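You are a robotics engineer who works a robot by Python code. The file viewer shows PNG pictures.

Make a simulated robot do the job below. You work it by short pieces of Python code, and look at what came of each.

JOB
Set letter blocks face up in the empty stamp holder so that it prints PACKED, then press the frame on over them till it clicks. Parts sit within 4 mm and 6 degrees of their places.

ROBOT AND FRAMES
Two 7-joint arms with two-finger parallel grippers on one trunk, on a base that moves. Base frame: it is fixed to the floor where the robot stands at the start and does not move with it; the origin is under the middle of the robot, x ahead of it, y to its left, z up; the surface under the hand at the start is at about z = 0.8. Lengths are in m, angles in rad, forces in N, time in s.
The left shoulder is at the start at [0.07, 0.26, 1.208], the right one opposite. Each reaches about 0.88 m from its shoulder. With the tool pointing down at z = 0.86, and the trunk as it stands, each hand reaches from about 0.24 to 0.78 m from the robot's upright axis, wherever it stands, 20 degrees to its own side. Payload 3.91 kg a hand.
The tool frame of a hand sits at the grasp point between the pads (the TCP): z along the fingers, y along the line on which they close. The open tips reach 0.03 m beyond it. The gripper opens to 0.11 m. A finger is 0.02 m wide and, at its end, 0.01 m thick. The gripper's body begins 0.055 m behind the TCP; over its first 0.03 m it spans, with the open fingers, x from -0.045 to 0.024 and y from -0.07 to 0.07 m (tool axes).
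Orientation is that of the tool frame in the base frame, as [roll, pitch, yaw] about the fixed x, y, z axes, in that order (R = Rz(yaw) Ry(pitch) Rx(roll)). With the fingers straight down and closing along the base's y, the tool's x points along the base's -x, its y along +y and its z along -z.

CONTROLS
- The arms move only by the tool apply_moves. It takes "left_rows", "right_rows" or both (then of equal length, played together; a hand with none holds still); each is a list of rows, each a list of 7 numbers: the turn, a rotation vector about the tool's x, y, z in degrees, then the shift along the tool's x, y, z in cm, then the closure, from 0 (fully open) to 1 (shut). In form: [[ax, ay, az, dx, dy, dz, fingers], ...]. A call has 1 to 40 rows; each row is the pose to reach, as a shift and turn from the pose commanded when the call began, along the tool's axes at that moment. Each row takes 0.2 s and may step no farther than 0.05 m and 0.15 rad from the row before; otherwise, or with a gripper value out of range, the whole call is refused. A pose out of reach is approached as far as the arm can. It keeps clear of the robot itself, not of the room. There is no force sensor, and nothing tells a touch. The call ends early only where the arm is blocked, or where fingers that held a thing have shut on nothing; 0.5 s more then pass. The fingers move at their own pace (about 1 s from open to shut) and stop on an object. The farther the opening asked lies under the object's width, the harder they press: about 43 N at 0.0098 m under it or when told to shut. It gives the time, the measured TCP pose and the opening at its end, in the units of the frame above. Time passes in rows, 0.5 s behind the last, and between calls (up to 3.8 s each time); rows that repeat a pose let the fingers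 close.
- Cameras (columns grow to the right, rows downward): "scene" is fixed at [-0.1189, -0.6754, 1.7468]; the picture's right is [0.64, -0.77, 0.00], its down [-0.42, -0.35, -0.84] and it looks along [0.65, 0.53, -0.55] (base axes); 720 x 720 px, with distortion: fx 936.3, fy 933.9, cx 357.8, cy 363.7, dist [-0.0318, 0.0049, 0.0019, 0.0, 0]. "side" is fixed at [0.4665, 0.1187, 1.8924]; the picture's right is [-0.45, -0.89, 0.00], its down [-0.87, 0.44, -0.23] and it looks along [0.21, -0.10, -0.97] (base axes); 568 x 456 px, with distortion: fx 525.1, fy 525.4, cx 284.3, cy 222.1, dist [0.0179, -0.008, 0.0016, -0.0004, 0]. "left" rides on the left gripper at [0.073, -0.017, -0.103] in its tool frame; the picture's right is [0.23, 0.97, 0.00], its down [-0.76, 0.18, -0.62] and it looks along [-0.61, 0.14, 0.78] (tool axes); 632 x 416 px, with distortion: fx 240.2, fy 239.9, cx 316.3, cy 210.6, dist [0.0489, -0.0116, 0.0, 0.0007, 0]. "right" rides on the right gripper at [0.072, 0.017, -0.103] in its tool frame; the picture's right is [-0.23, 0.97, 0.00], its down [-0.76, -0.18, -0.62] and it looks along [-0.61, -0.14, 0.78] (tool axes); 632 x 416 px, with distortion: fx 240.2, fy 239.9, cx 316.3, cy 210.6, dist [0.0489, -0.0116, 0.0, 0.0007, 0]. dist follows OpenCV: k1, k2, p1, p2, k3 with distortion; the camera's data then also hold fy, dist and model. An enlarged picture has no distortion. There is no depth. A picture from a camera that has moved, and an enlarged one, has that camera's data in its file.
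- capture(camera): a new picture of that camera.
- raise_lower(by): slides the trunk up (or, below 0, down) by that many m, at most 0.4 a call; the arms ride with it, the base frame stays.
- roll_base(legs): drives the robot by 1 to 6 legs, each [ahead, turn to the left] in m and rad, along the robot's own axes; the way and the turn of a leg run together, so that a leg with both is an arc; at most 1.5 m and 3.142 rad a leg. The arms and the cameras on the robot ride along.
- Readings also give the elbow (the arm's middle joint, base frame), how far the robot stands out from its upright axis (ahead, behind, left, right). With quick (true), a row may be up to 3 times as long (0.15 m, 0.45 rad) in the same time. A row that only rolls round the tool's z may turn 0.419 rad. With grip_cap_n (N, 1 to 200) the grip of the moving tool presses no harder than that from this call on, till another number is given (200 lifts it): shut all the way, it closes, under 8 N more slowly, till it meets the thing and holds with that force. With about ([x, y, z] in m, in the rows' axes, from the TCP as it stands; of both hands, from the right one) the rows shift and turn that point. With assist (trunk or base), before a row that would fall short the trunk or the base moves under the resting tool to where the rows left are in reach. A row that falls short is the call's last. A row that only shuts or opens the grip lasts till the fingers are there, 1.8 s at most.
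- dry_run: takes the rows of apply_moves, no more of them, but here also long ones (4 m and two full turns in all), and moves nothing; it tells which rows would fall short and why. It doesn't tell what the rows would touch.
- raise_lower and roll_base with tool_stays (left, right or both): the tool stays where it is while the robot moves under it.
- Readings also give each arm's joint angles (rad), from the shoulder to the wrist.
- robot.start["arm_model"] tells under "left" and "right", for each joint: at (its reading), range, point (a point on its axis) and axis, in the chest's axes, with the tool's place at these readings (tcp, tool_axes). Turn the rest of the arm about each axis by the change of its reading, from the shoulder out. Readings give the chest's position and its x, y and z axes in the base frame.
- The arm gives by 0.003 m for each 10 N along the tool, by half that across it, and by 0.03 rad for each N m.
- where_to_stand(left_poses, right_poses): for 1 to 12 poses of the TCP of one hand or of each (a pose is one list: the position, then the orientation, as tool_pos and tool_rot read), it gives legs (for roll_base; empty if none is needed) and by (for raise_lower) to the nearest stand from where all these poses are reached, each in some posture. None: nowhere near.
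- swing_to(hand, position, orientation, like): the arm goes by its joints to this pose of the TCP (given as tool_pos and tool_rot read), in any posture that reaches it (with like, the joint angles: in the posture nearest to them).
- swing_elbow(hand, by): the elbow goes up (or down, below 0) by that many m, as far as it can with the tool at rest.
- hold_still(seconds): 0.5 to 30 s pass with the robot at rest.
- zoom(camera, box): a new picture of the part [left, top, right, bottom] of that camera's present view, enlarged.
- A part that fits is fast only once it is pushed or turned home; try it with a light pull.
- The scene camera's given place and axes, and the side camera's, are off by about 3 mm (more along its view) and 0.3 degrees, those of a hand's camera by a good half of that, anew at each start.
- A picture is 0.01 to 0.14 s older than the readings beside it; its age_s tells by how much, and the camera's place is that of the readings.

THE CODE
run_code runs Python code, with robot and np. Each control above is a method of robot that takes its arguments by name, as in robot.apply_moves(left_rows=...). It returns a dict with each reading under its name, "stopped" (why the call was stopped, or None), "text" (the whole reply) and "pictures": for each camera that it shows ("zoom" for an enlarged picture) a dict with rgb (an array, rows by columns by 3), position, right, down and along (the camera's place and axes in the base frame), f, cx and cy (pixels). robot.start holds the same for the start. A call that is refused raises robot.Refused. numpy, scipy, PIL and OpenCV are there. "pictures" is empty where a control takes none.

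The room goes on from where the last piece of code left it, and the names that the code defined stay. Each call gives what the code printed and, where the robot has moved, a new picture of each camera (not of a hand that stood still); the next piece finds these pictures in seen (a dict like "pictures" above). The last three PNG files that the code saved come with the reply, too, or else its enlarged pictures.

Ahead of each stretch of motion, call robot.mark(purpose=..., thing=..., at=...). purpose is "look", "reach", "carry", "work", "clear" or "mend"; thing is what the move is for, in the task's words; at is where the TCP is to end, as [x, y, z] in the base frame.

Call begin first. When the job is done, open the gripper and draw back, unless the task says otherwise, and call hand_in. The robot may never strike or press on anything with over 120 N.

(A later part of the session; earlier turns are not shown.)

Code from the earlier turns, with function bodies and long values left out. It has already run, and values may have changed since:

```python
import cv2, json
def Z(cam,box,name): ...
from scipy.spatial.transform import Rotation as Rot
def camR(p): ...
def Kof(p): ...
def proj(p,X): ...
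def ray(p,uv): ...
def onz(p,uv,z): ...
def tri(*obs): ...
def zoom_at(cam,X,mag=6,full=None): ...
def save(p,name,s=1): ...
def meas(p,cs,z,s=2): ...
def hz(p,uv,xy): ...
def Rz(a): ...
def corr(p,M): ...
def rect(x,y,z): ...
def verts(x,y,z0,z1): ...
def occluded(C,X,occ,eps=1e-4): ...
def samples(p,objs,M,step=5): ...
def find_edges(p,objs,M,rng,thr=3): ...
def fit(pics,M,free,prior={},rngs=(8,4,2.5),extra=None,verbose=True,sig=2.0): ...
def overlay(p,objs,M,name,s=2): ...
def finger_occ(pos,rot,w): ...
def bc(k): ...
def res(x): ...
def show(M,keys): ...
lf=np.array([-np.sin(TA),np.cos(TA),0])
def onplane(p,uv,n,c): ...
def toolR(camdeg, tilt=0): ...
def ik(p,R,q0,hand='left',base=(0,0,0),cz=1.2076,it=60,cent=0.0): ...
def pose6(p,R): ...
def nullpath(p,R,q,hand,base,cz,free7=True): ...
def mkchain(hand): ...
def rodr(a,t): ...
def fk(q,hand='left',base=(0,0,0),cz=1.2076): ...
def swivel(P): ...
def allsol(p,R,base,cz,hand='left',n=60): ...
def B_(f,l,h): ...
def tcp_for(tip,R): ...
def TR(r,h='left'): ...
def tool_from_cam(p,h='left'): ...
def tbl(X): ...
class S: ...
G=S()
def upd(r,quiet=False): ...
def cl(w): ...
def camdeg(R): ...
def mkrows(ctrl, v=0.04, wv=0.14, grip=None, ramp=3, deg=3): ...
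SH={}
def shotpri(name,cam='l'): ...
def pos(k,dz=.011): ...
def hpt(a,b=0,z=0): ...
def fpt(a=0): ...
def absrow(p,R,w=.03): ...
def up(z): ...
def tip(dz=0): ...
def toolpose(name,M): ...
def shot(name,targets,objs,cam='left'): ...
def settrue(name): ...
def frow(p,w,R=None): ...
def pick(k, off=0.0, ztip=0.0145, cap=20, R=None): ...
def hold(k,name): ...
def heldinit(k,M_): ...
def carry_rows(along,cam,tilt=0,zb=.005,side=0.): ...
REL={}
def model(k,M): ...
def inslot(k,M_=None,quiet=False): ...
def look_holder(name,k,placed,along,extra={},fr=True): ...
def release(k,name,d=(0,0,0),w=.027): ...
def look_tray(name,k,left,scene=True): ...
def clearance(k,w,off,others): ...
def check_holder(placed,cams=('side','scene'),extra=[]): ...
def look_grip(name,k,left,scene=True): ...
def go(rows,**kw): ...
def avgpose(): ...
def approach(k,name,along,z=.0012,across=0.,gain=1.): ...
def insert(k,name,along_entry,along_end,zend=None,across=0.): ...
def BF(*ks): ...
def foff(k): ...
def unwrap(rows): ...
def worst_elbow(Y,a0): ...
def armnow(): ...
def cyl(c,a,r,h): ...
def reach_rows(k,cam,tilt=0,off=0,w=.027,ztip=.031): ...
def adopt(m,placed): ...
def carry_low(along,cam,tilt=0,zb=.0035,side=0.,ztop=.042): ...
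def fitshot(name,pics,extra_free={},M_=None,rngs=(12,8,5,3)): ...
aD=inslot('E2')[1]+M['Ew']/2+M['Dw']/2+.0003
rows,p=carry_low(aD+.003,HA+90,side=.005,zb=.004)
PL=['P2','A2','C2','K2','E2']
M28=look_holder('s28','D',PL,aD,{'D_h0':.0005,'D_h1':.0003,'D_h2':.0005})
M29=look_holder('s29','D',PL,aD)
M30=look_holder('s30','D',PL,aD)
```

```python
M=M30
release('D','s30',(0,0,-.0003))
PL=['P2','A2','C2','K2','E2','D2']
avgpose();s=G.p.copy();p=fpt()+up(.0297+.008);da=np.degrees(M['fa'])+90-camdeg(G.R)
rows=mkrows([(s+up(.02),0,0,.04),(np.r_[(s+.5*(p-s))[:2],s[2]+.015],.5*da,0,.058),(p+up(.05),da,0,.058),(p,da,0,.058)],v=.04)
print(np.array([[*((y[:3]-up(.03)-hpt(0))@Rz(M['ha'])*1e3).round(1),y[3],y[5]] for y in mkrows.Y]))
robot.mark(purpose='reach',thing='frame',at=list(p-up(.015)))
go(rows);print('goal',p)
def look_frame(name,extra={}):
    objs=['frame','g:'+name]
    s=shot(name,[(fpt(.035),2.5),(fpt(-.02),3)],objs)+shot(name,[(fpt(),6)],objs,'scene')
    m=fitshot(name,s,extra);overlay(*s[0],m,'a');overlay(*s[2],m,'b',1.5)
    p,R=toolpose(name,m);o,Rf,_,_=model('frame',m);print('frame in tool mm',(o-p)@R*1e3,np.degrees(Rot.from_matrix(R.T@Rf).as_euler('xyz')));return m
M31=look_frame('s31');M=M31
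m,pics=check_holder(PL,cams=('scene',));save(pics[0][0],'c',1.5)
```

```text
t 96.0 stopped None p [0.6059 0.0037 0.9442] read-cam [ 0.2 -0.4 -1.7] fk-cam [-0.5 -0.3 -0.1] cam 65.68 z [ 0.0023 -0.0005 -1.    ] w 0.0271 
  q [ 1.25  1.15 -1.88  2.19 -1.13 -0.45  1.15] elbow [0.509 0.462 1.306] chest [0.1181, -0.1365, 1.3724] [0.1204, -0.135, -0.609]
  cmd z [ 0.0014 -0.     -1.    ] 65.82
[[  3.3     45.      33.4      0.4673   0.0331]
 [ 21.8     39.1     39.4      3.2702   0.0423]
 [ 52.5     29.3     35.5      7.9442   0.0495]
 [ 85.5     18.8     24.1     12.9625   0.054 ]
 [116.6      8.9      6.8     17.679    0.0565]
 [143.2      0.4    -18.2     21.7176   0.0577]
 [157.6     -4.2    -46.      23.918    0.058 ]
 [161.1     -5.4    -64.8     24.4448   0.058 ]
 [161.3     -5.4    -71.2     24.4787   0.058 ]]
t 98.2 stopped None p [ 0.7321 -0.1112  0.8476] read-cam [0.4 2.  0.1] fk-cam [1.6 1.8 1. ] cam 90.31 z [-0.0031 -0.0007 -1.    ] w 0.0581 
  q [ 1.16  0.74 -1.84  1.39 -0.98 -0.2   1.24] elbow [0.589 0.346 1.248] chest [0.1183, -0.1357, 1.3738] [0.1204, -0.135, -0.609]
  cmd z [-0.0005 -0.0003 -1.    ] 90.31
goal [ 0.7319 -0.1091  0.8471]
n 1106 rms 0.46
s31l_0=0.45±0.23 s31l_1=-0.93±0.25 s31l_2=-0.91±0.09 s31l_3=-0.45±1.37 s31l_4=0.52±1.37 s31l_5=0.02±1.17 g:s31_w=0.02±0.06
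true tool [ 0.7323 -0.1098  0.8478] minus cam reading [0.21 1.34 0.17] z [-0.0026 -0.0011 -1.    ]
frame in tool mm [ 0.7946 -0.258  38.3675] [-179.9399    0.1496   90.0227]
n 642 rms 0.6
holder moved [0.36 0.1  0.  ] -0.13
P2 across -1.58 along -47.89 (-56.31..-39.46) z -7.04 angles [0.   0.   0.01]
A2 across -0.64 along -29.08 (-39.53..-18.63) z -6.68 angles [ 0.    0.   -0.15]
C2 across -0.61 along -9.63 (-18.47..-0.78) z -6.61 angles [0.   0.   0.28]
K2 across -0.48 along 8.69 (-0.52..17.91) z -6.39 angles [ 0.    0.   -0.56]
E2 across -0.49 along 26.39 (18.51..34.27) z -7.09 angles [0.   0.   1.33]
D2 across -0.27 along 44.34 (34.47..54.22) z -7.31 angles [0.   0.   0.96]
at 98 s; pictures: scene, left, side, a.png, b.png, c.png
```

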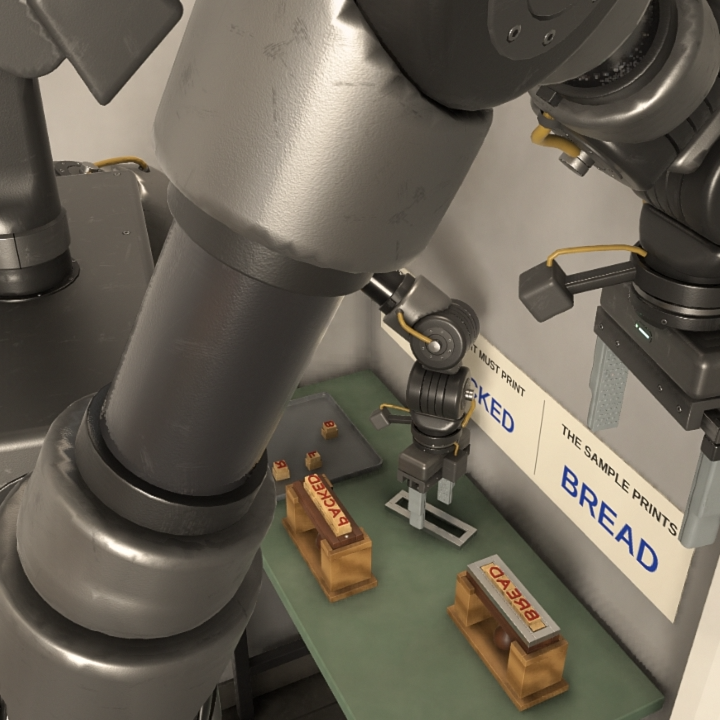

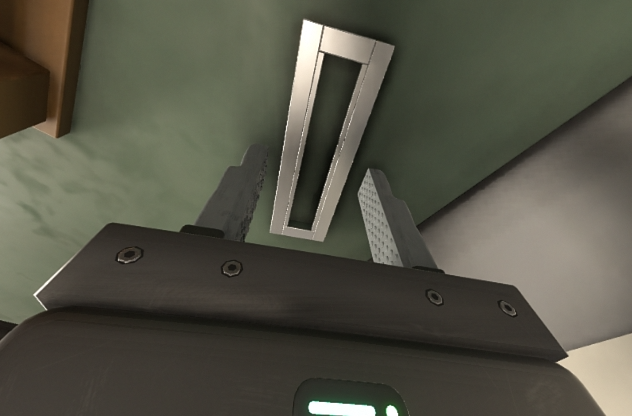

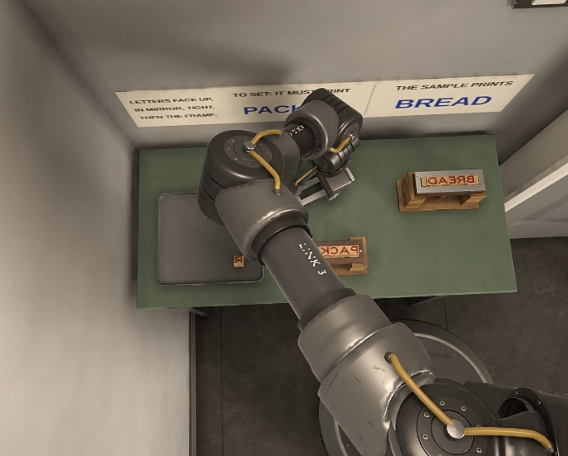

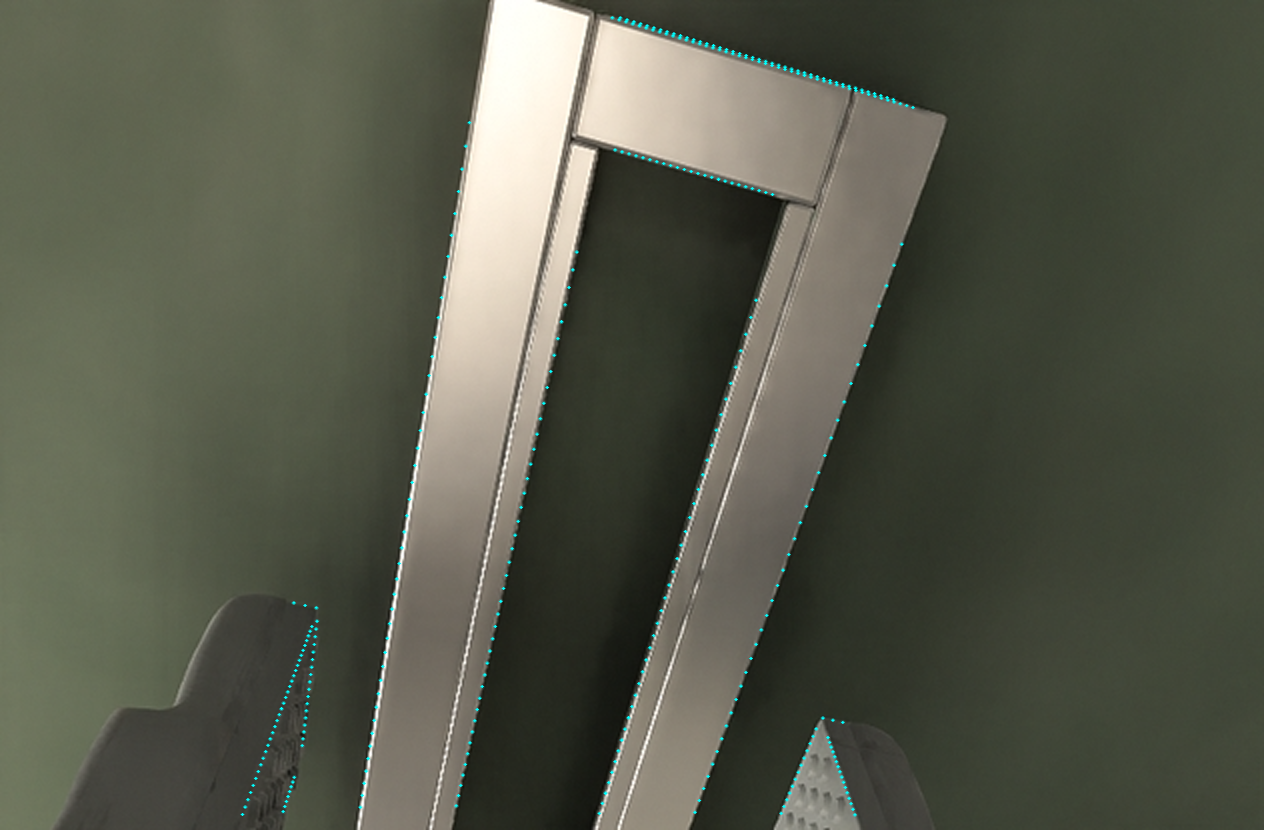

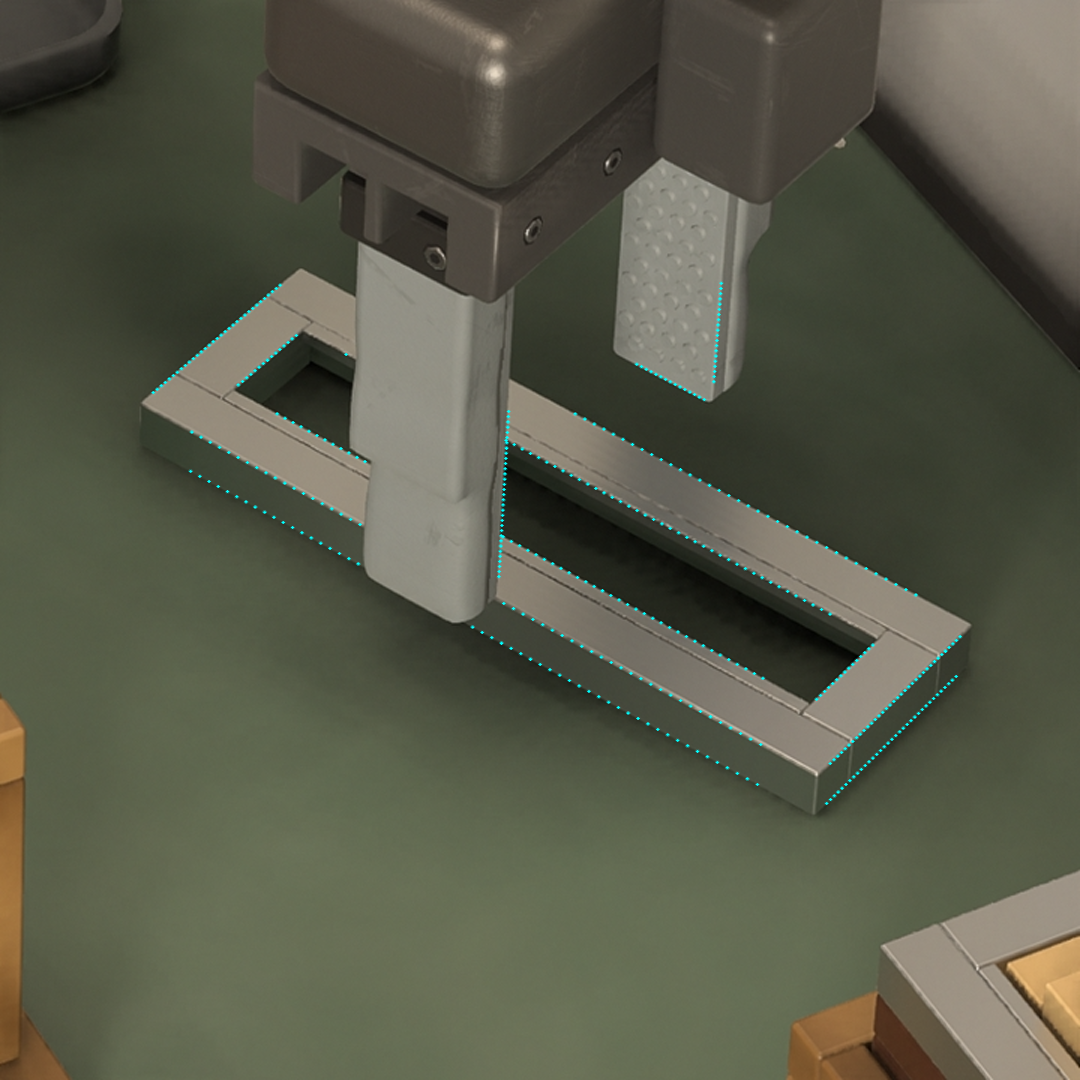

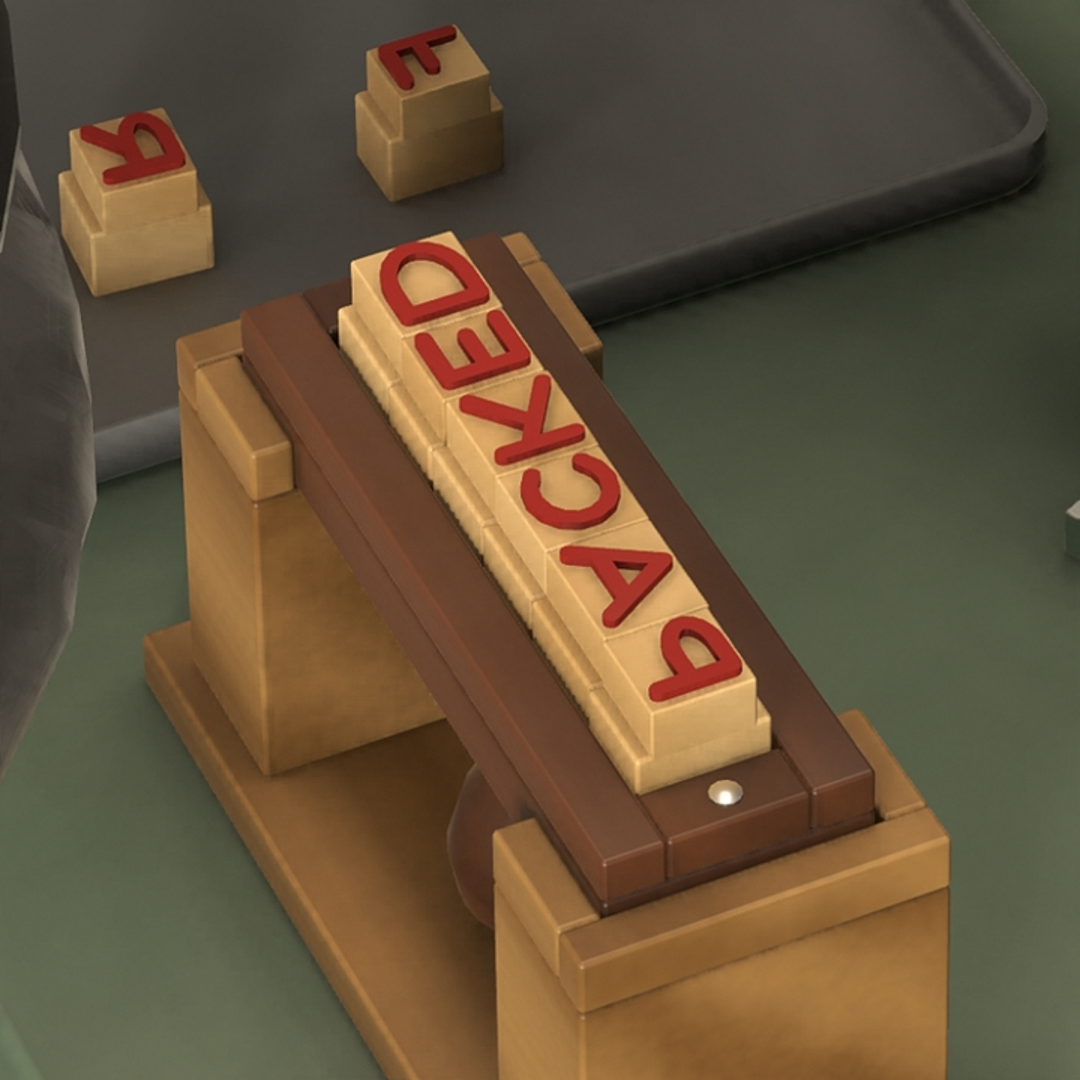

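```python
settrue('s31')
p=fpt()-up(.0067)-G.R@[0,0,.0297];d=p-G.p;print(d*1e3)
go([frow(G.p+d*[.7,.7,.25],.053),frow(G.p+d*[1,1,.65],.053),frow(G.p+d*[1,1,.92],.053),frow(p,.053),frow(p,0)],grip_cap_n=200)
M32=look_frame('s32',{'fx':.001,'fy':.001,'fa':.01,'fz':.0003})
```

```text
[ -0.2851   0.7839 -15.3676]
t 100.2 stopped None p [ 0.733  -0.1091  0.8331] read-cam [-1.4  1.2 -0.5] fk-cam [-0.   1.9 -0.1] cam 90.39 z [-0.0033 -0.0038 -1.    ] w 0.0431 
  q [ 1.13  0.73 -1.84  1.35 -0.95 -0.19  1.21] elbow [0.588 0.344 1.238] chest [0.1182, -0.1359, 1.3738] [0.1204, -0.135, -0.609]
  cmd z [-0.001  -0.0009 -1.    ] 90.32
n 952 rms 0.55
s32l_0=-1.04±0.33 s32l_1=-0.98±0.33 s32l_2=-0.21±0.21 s32l_3=1.06±1.64 s32l_4=-0.86±1.51 s32l_5=0.84±1.42 g:s32_w=-0.12±0.06 fx=731.41±0.23 fy=-109.06±0.15 fa=0.32° fz=809.37±0.25
true tool [ 0.7316 -0.1084  0.8326] minus cam reading [-1.35  0.71 -0.52] z [-0.0037 -0.0028 -1.    ]
frame in tool mm [-0.6383 -0.1066 23.2289] [-179.8411    0.2111   90.006 ]
at 100 s; pictures: scene, left, side, a.png, b.png
```

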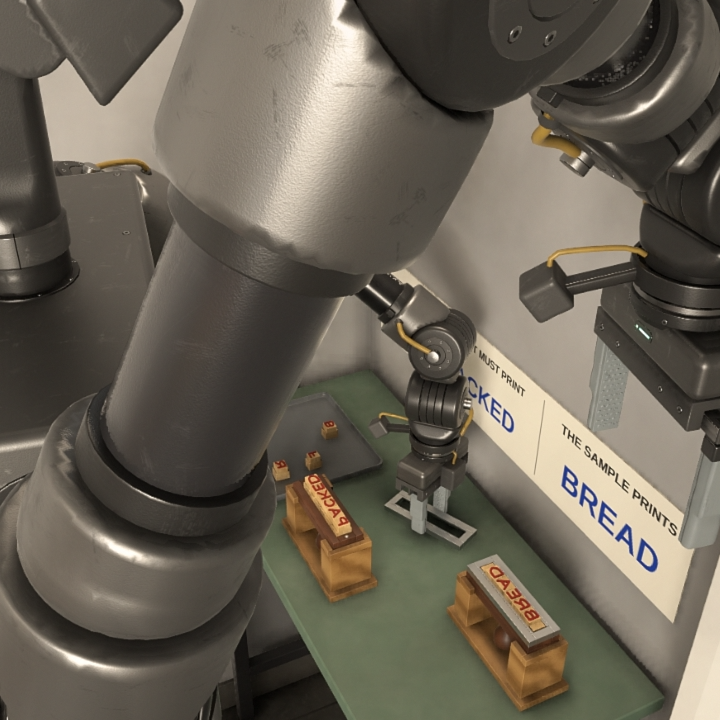

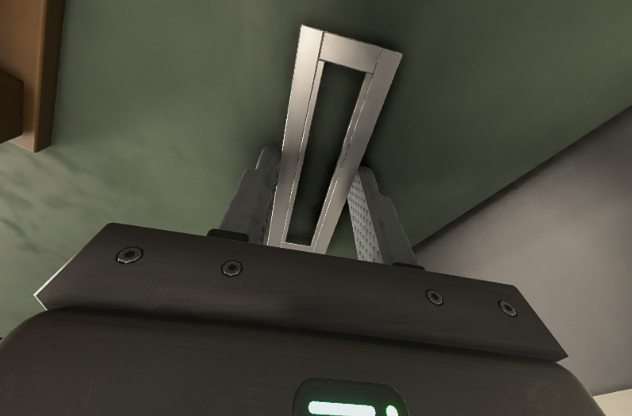

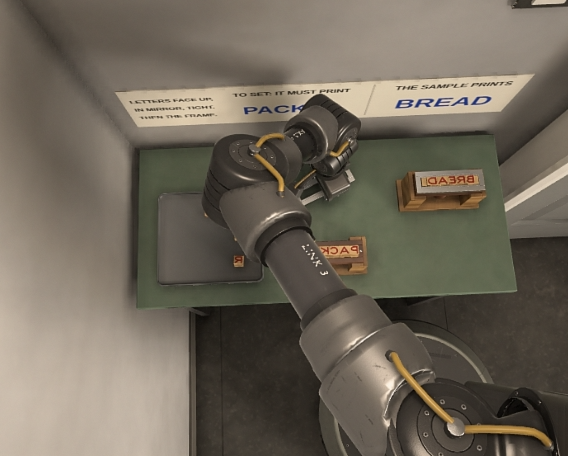

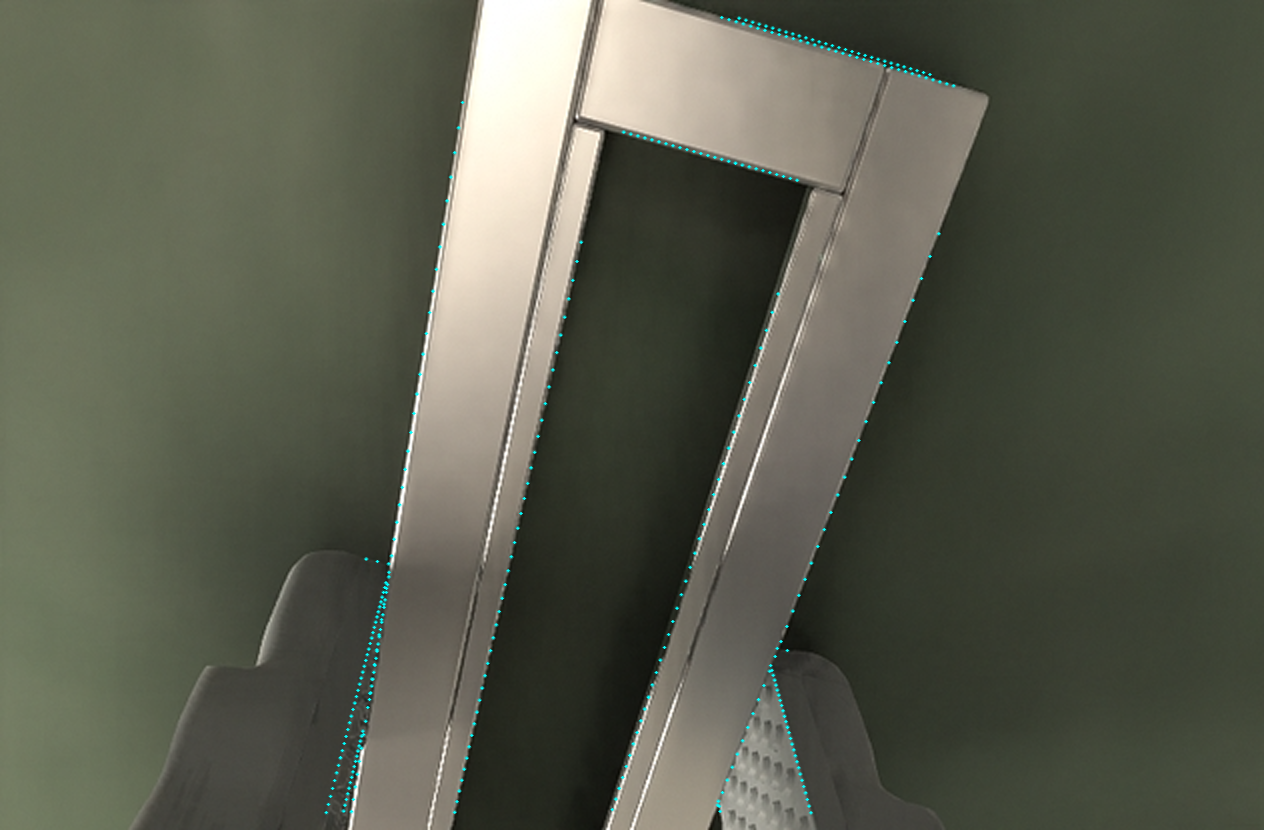

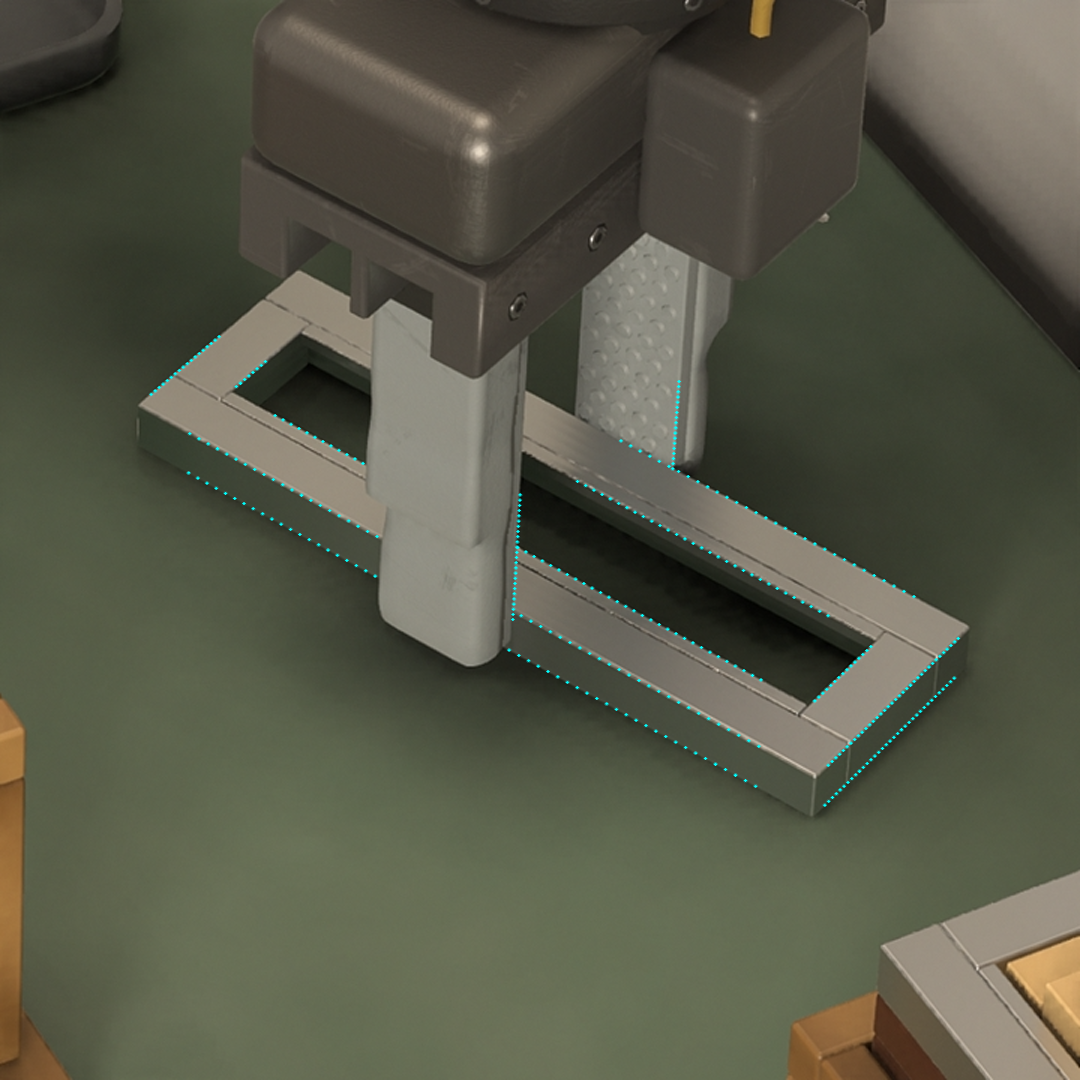

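```python
M=M32
hold('frame','s32');REL['frame']=G.rel;settrue('s32');G.R=G.Rcmd
HA=np.degrees(M['ha']);R=toolR(HA+90);p=hpt(-.0004,-.0003,.020+M['fh'])-R@G.rel[0];s=G.p.copy();da=HA+90-camdeg(G.R);top=p[2]+.028
rows=mkrows([(s+up(.06),0,0,0),(np.r_[(s+.06*(p-s))[:2],top],.35*da,0,0),(np.r_[(s+.6*(p-s))[:2],top+.004],.8*da,0,0),(np.r_[p[:2],top],da,0,0),(p+up(.012),da,0,0),(p,da,0,0)],v=.03)
print(np.array([[*((y[:3]-up(.032)-hpt(0))@Rz(M['ha'])*1e3).round(1),y[3]] for y in mkrows.Y]))
robot.mark(purpose='carry',thing='frame',at=list(p-up(.02)))
go(rows);print('goal',p)
def look_fh(name,extra={},M_=None,rngs=(12,8,5,3)):
    k='frame@'+name;objs=['holder',k,'g:'+name]+PL
    s=shot(name,[(hpt(.045,0,.018),2.5),(hpt(0,0,.018),4),(hpt(-.04,0,.018),6)],objs)+shot(name,[(hpt(0,0,.012),6)],objs,'scene')
    m=fitshot(name,s,extra,M_,rngs);frameinfo(k,m)
    overlay(*s[0],m,'a');save(np.vstack([overlay(*s[i],m,None,1.5) for i in(1,2)]),'b');im=overlay(*s[3],m,None,2.5);save(im[300:1600,330:1530],'c');return m
def frameinfo(k,m):
    o,R,_,_=model(k,m);Rh=Rz(m['ha']);h=np.array([m['hx'],m['hy'],m['hz']])
    for y in(-.055,0,.055): print('  frame bottom at y=%+.0f: across/along/z'%(y*1e3),((o+R@[0,y,-m['fh']]-h)@Rh*1e3-[0,y*1e3,0]).round(2))
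    print('  angles',np.degrees(Rot.from_matrix(Rh.T@R).as_euler('xyz')).round(2))
    print('  heads in frame (across)',{j:round(float(((pos_(j,m,.022)-o)@R)[0]*1e3),2) for j in PL})
def pos_(k,m,dz): return np.array([m[k+'x'],m[k+'y'],m[k+'z']+dz])
for j in PL: M[j+'z']=M['hz']-.007
FH={'frame_h0':.0005,'frame_h1':.0002,'frame_h2':.0005,'frame_h3':.004,'frame_h4':.01,'frame_h5':.002}
M33=look_fh('s33',{**FH,**BF(*PL)})
for j in PL: inslot(j,M33)
```

```text
in hand [-0.6383 -0.1066 23.2289] [-179.8411    0.2111   90.006 ]
[[160.7     -4.9    -81.1     -0.0173]
 [160.5     -4.9    -65.2     -0.2105]
 [159.3     -4.8    -39.9     -1.014 ]
 [155.9     -4.7    -12.      -2.7797]
 [148.2     -4.5     14.8     -5.7206]
 [131.7     -4.      36.5     -9.7742]
 [106.7     -3.2     47.4    -13.8282]
 [ 79.1     -2.3     50.4    -17.2639]
 [ 51.1     -1.4     50.3    -20.145 ]
 [ 23.2     -0.5     47.9    -22.5696]
 [  2.6      0.1     38.2    -24.1446]
 [ -0.2      0.2     24.6    -24.3559]
 [ -0.2      0.2     19.9    -24.3579]]
t 103.3 stopped None p [ 0.5859 -0.038   0.941 ] read-cam [ 1.2  0.7 -0.8] fk-cam [ 0.4 -0.9  0.1] cam 66.12 z [ 0.0028  0.0041 -1.    ] w 0.0431 
  q [ 1.26  1.   -1.9   2.21 -1.18 -0.48  1.34] elbow [0.55  0.425 1.292] chest [0.1174, -0.1378, 1.3723] [0.1204, -0.135, -0.609]
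  cmd z [ 0.0006  0.001  -1.    ] 66.01
goal [ 0.5867 -0.0381  0.9402]
n 2537 rms 0.77
s33l_0=-1.08±0.19 s33l_1=0.40±0.23 s33l_2=0.40±0.09 s33l_3=-0.66±1.29 s33l_4=5.17±1.14 s33l_5=3.71±1.06 g:s33_w=-0.28±0.04 frame_h0=0.01±0.04 frame_h1=0.10±0.03 frame_h2=-0.08±0.12 frame_h3=1.19±2.88 frame_h4=-9.02±2.35 frame_h5=0.27±0.70 P2x=566.34±0.08 P2y=-82.30±0.10 P2a=-25.09° A2x=574.43±0.06 A2y=-65.10±0.08 A2a=-24.15° C2x=582.47±0.07 C2y=-47.38±0.08 C2a=-23.43° K2x=590.29±0.07 K2y=-30.30±0.08 K2a=-24.16° E2x=596.94±0.08 E2y=-14.51±0.08 E2a=-23.29° D2x=605.14±0.10 D2y=2.80±0.10 D2a=-24.11°
true tool [ 0.5854 -0.0386  0.9409] minus cam reading [-0.51 -0.54 -0.02] z [ 0.0089  0.0023 -1.    ]
  frame bottom at y=-55: across/along/z [-0.81 -1.23 20.87]
  frame bottom at y=+0: across/along/z [-0.96 -1.23 20.84]
  frame bottom at y=+55: across/along/z [-1.12 -1.23 20.81]
  angles [-0.03 -0.56  0.16]
  heads in frame (across) {'P2': -0.04, 'A2': 0.39, 'C2': 0.58, 'K2': 0.81, 'E2': 0.5, 'D2': 0.99}
P2 across -0.81 along -48.41 (-56.84..-39.99) z -7.00 angles [ 0.    0.   -1.05]
A2 across -0.43 along -29.41 (-39.86..-18.96) z -7.00 angles [ 0.    0.   -0.11]
C2 across -0.30 along -9.95 (-18.80..-1.11) z -7.00 angles [0.   0.   0.61]
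K2 across -0.13 along 8.83 (-0.38..18.05) z -7.00 angles [ 0.    0.   -0.11]
E2 across -0.48 along 25.96 (18.08..33.84) z -7.00 angles [0.   0.   0.76]
D2 across -0.05 along 45.11 (35.23..54.98) z -7.00 angles [ 0.    0.   -0.07]
at 103 s; pictures: scene, left, side, a.png, b.png, c.png
```

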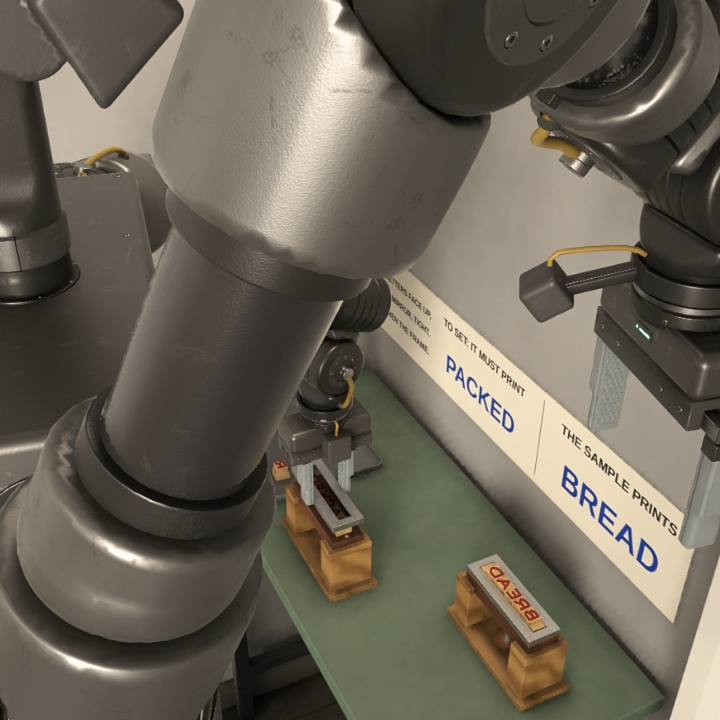

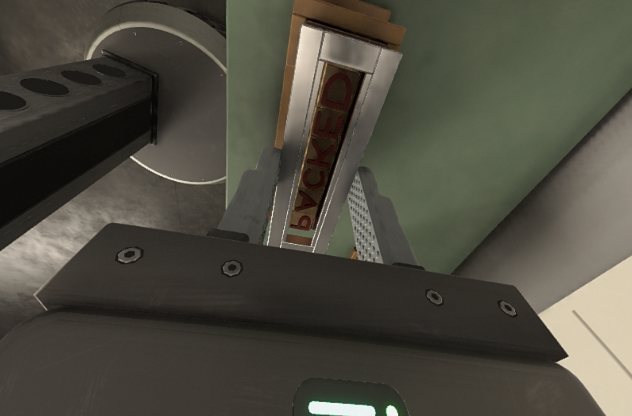

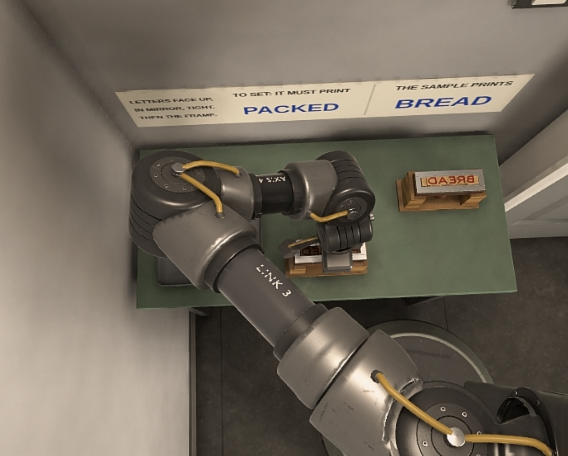

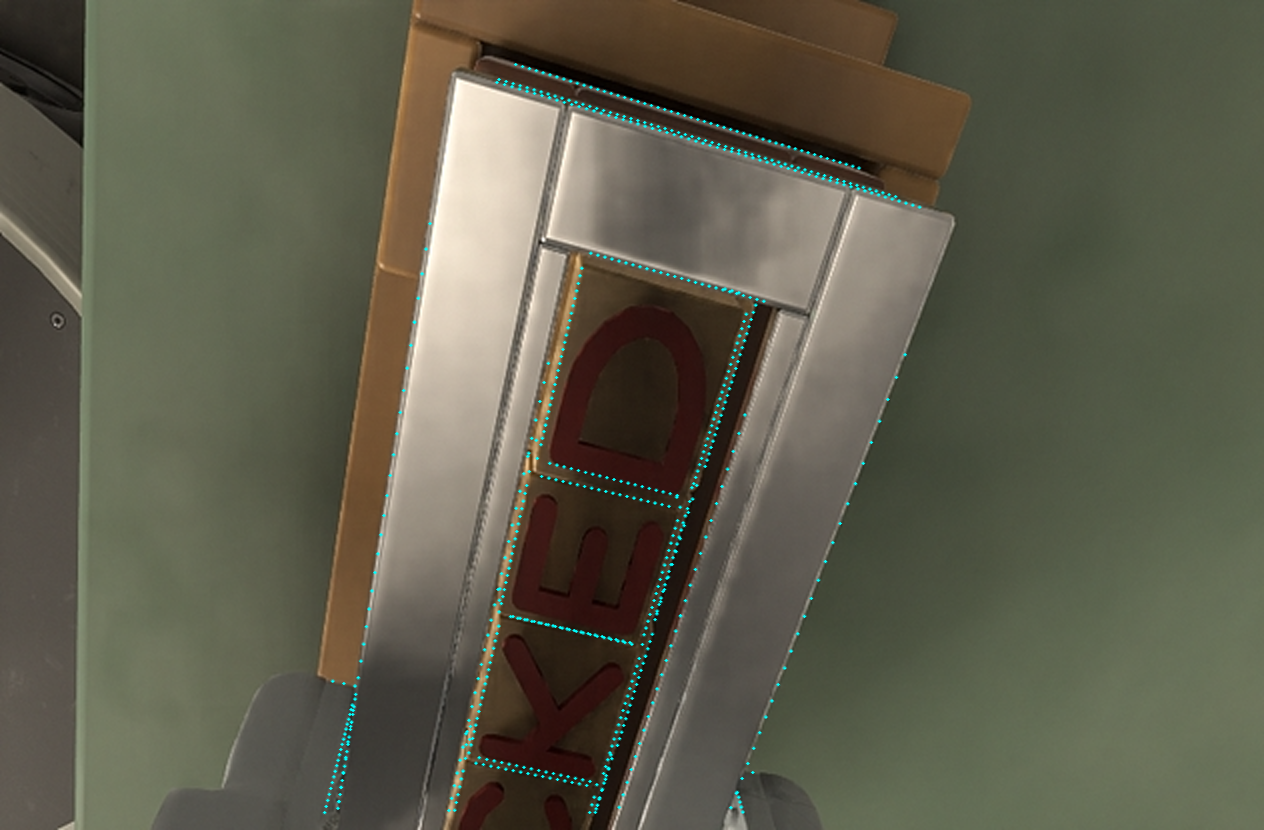

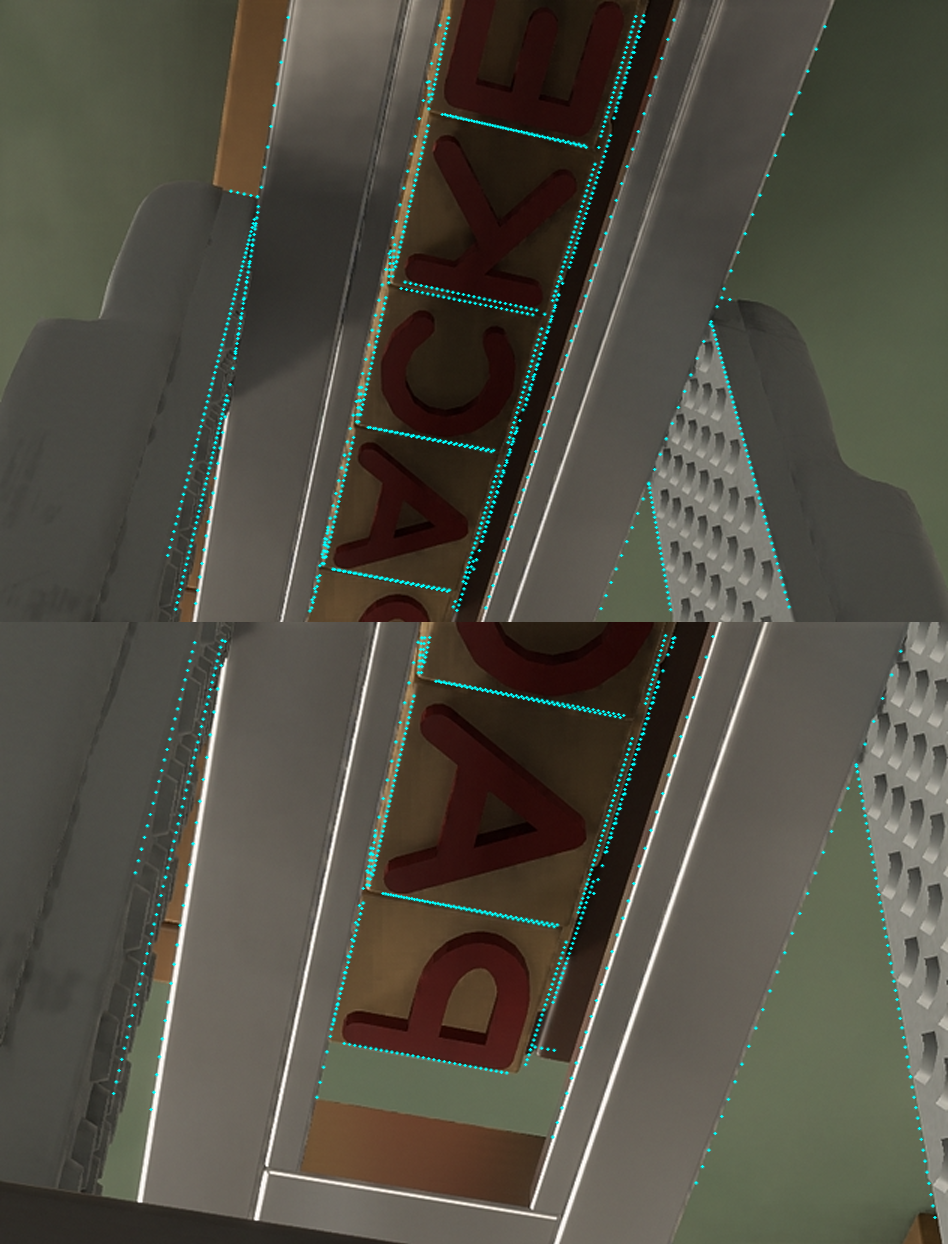

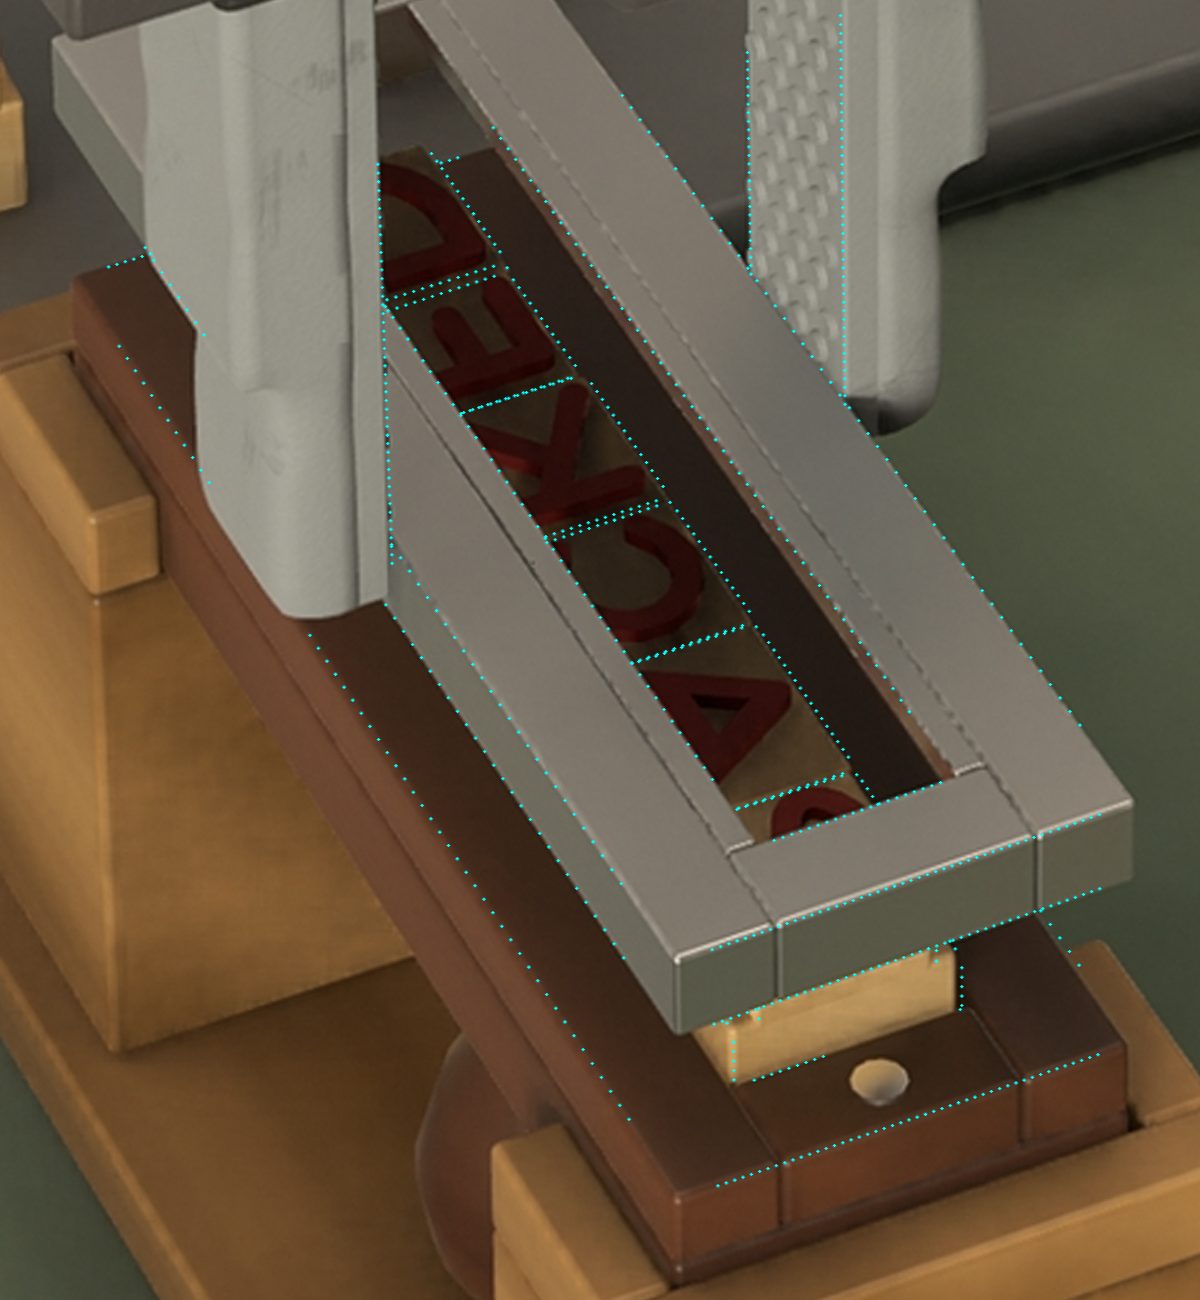

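```python
M=M33;settrue('s33')
def fmove(d,yaw=0,fr=((.6,.3),(1,.7),(1,1))):
    dd=Rz(M['ha'])@np.array(d,float)
    return [frow(G.p+dd*[a,a,b],0,Rz(np.radians(yaw*a))@G.R) for a,b in fr]
go(fmove((.0002,.0006,-.0098),-.3))
M.update({k:0. for k in FH})
M34=look_fh('s34',{**FH,'frame_h3':.002,'frame_h4':.003})
def rectify(pics,m,z,xs=(-.026,.026),ys=(-.07,.07),res=.0001,gamma=.6,frame=None):
    # top view at height z over the holder's rails; left of picture = +along
    o=np.array([m['hx'],m['hy'],m['hz']]);R=Rz(m['ha'])
    if frame: o,R=model(frame,m)[:2]
    Y,X=np.meshgrid(np.arange(ys[1],ys[0],-res),np.arange(xs[1],xs[0],-res));P=np.stack([X,Y,np.full_like(X,z)],-1).reshape(-1,3)@R.T+o
    out=np.zeros(X.shape+(3,),np.uint8)
    for p in pics:
        uv=proj(corr(p,m),P).reshape(X.shape+(2,)).astype(np.float32);H_,W_=p['rgb'].shape[:2]
        ok=(uv[...,0]>0)&(uv[...,0]<W_-1)&(uv[...,1]>0)&(uv[...,1]<H_-1)
        out[ok]=cv2.remap(p['rgb'],uv[...,0],uv[...,1],cv2.INTER_CUBIC)[ok]
    return (255*(out/255.)**gamma).astype(np.uint8)
def gapview(name,m):
    k='frame@'+name;ps=[p for p,o in SH[name] if p['cam']=='left'];o=model(k,m)[0];dz=m['hz']+.0151-o[2]
    ims=[]
    for z in(0,dz):
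        im=rectify(ps,m,z,xs=(-.016,.016),frame=k)
        for x in(-.0094,.0094): im[int(round((.016-x)/.0001)),::6]=(0,255,255)
        for y in(-.0573,.0573): im[::6,int(round((.07-y)/.0001))]=(0,255,255)
        ims.append(im)
    save(np.vstack(ims),'b')
gapview('s34',M34)
```

```text
t 104.4 stopped None p [ 0.5875 -0.0382  0.9303] read-cam [-0.3  0.8 -1.2] fk-cam [-0.6 -0.7 -0.2] cam 65.77 z [ 0.0012  0.0049 -1.    ] w 0.0431 
  q [ 1.23  1.   -1.9   2.18 -1.16 -0.49  1.3 ] elbow [0.549 0.422 1.288] chest [0.1176, -0.138, 1.3723] [0.1204, -0.135, -0.609]
  cmd z [ 0.0008  0.0018 -1.    ] 65.74
n 2291 rms 0.78
s34l_0=-0.75±0.19 s34l_1=0.00±0.18 s34l_2=0.36±0.07 s34l_3=-3.30±1.16 s34l_4=2.13±1.17 s34l_5=1.16±0.99 g:s34_w=-0.31±0.04 frame_h0=0.82±0.04 frame_h1=0.11±0.03 frame_h2=0.34±0.10 frame_h3=-0.62±1.83 frame_h4=-0.59±1.78 frame_h5=0.04±0.67
true tool [ 0.5869 -0.0386  0.9303] minus cam reading [-0.57 -0.47 -0.04] z [ 0.003   0.0012 -1.    ]
  frame bottom at y=-55: across/along/z [0.15 0.12 9.52]
  frame bottom at y=+0: across/along/z [0.32 0.12 9.76]
  frame bottom at y=+55: across/along/z [ 0.48  0.12 10.01]
  angles [ 0.26 -0.37 -0.17]
  heads in frame (across) {'P2': -0.95, 'A2': -0.63, 'C2': -0.56, 'K2': -0.43, 'E2': -0.84, 'D2': -0.46}
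at 104 s; pictures: scene, left, side, a.png, c.png, b.png
```

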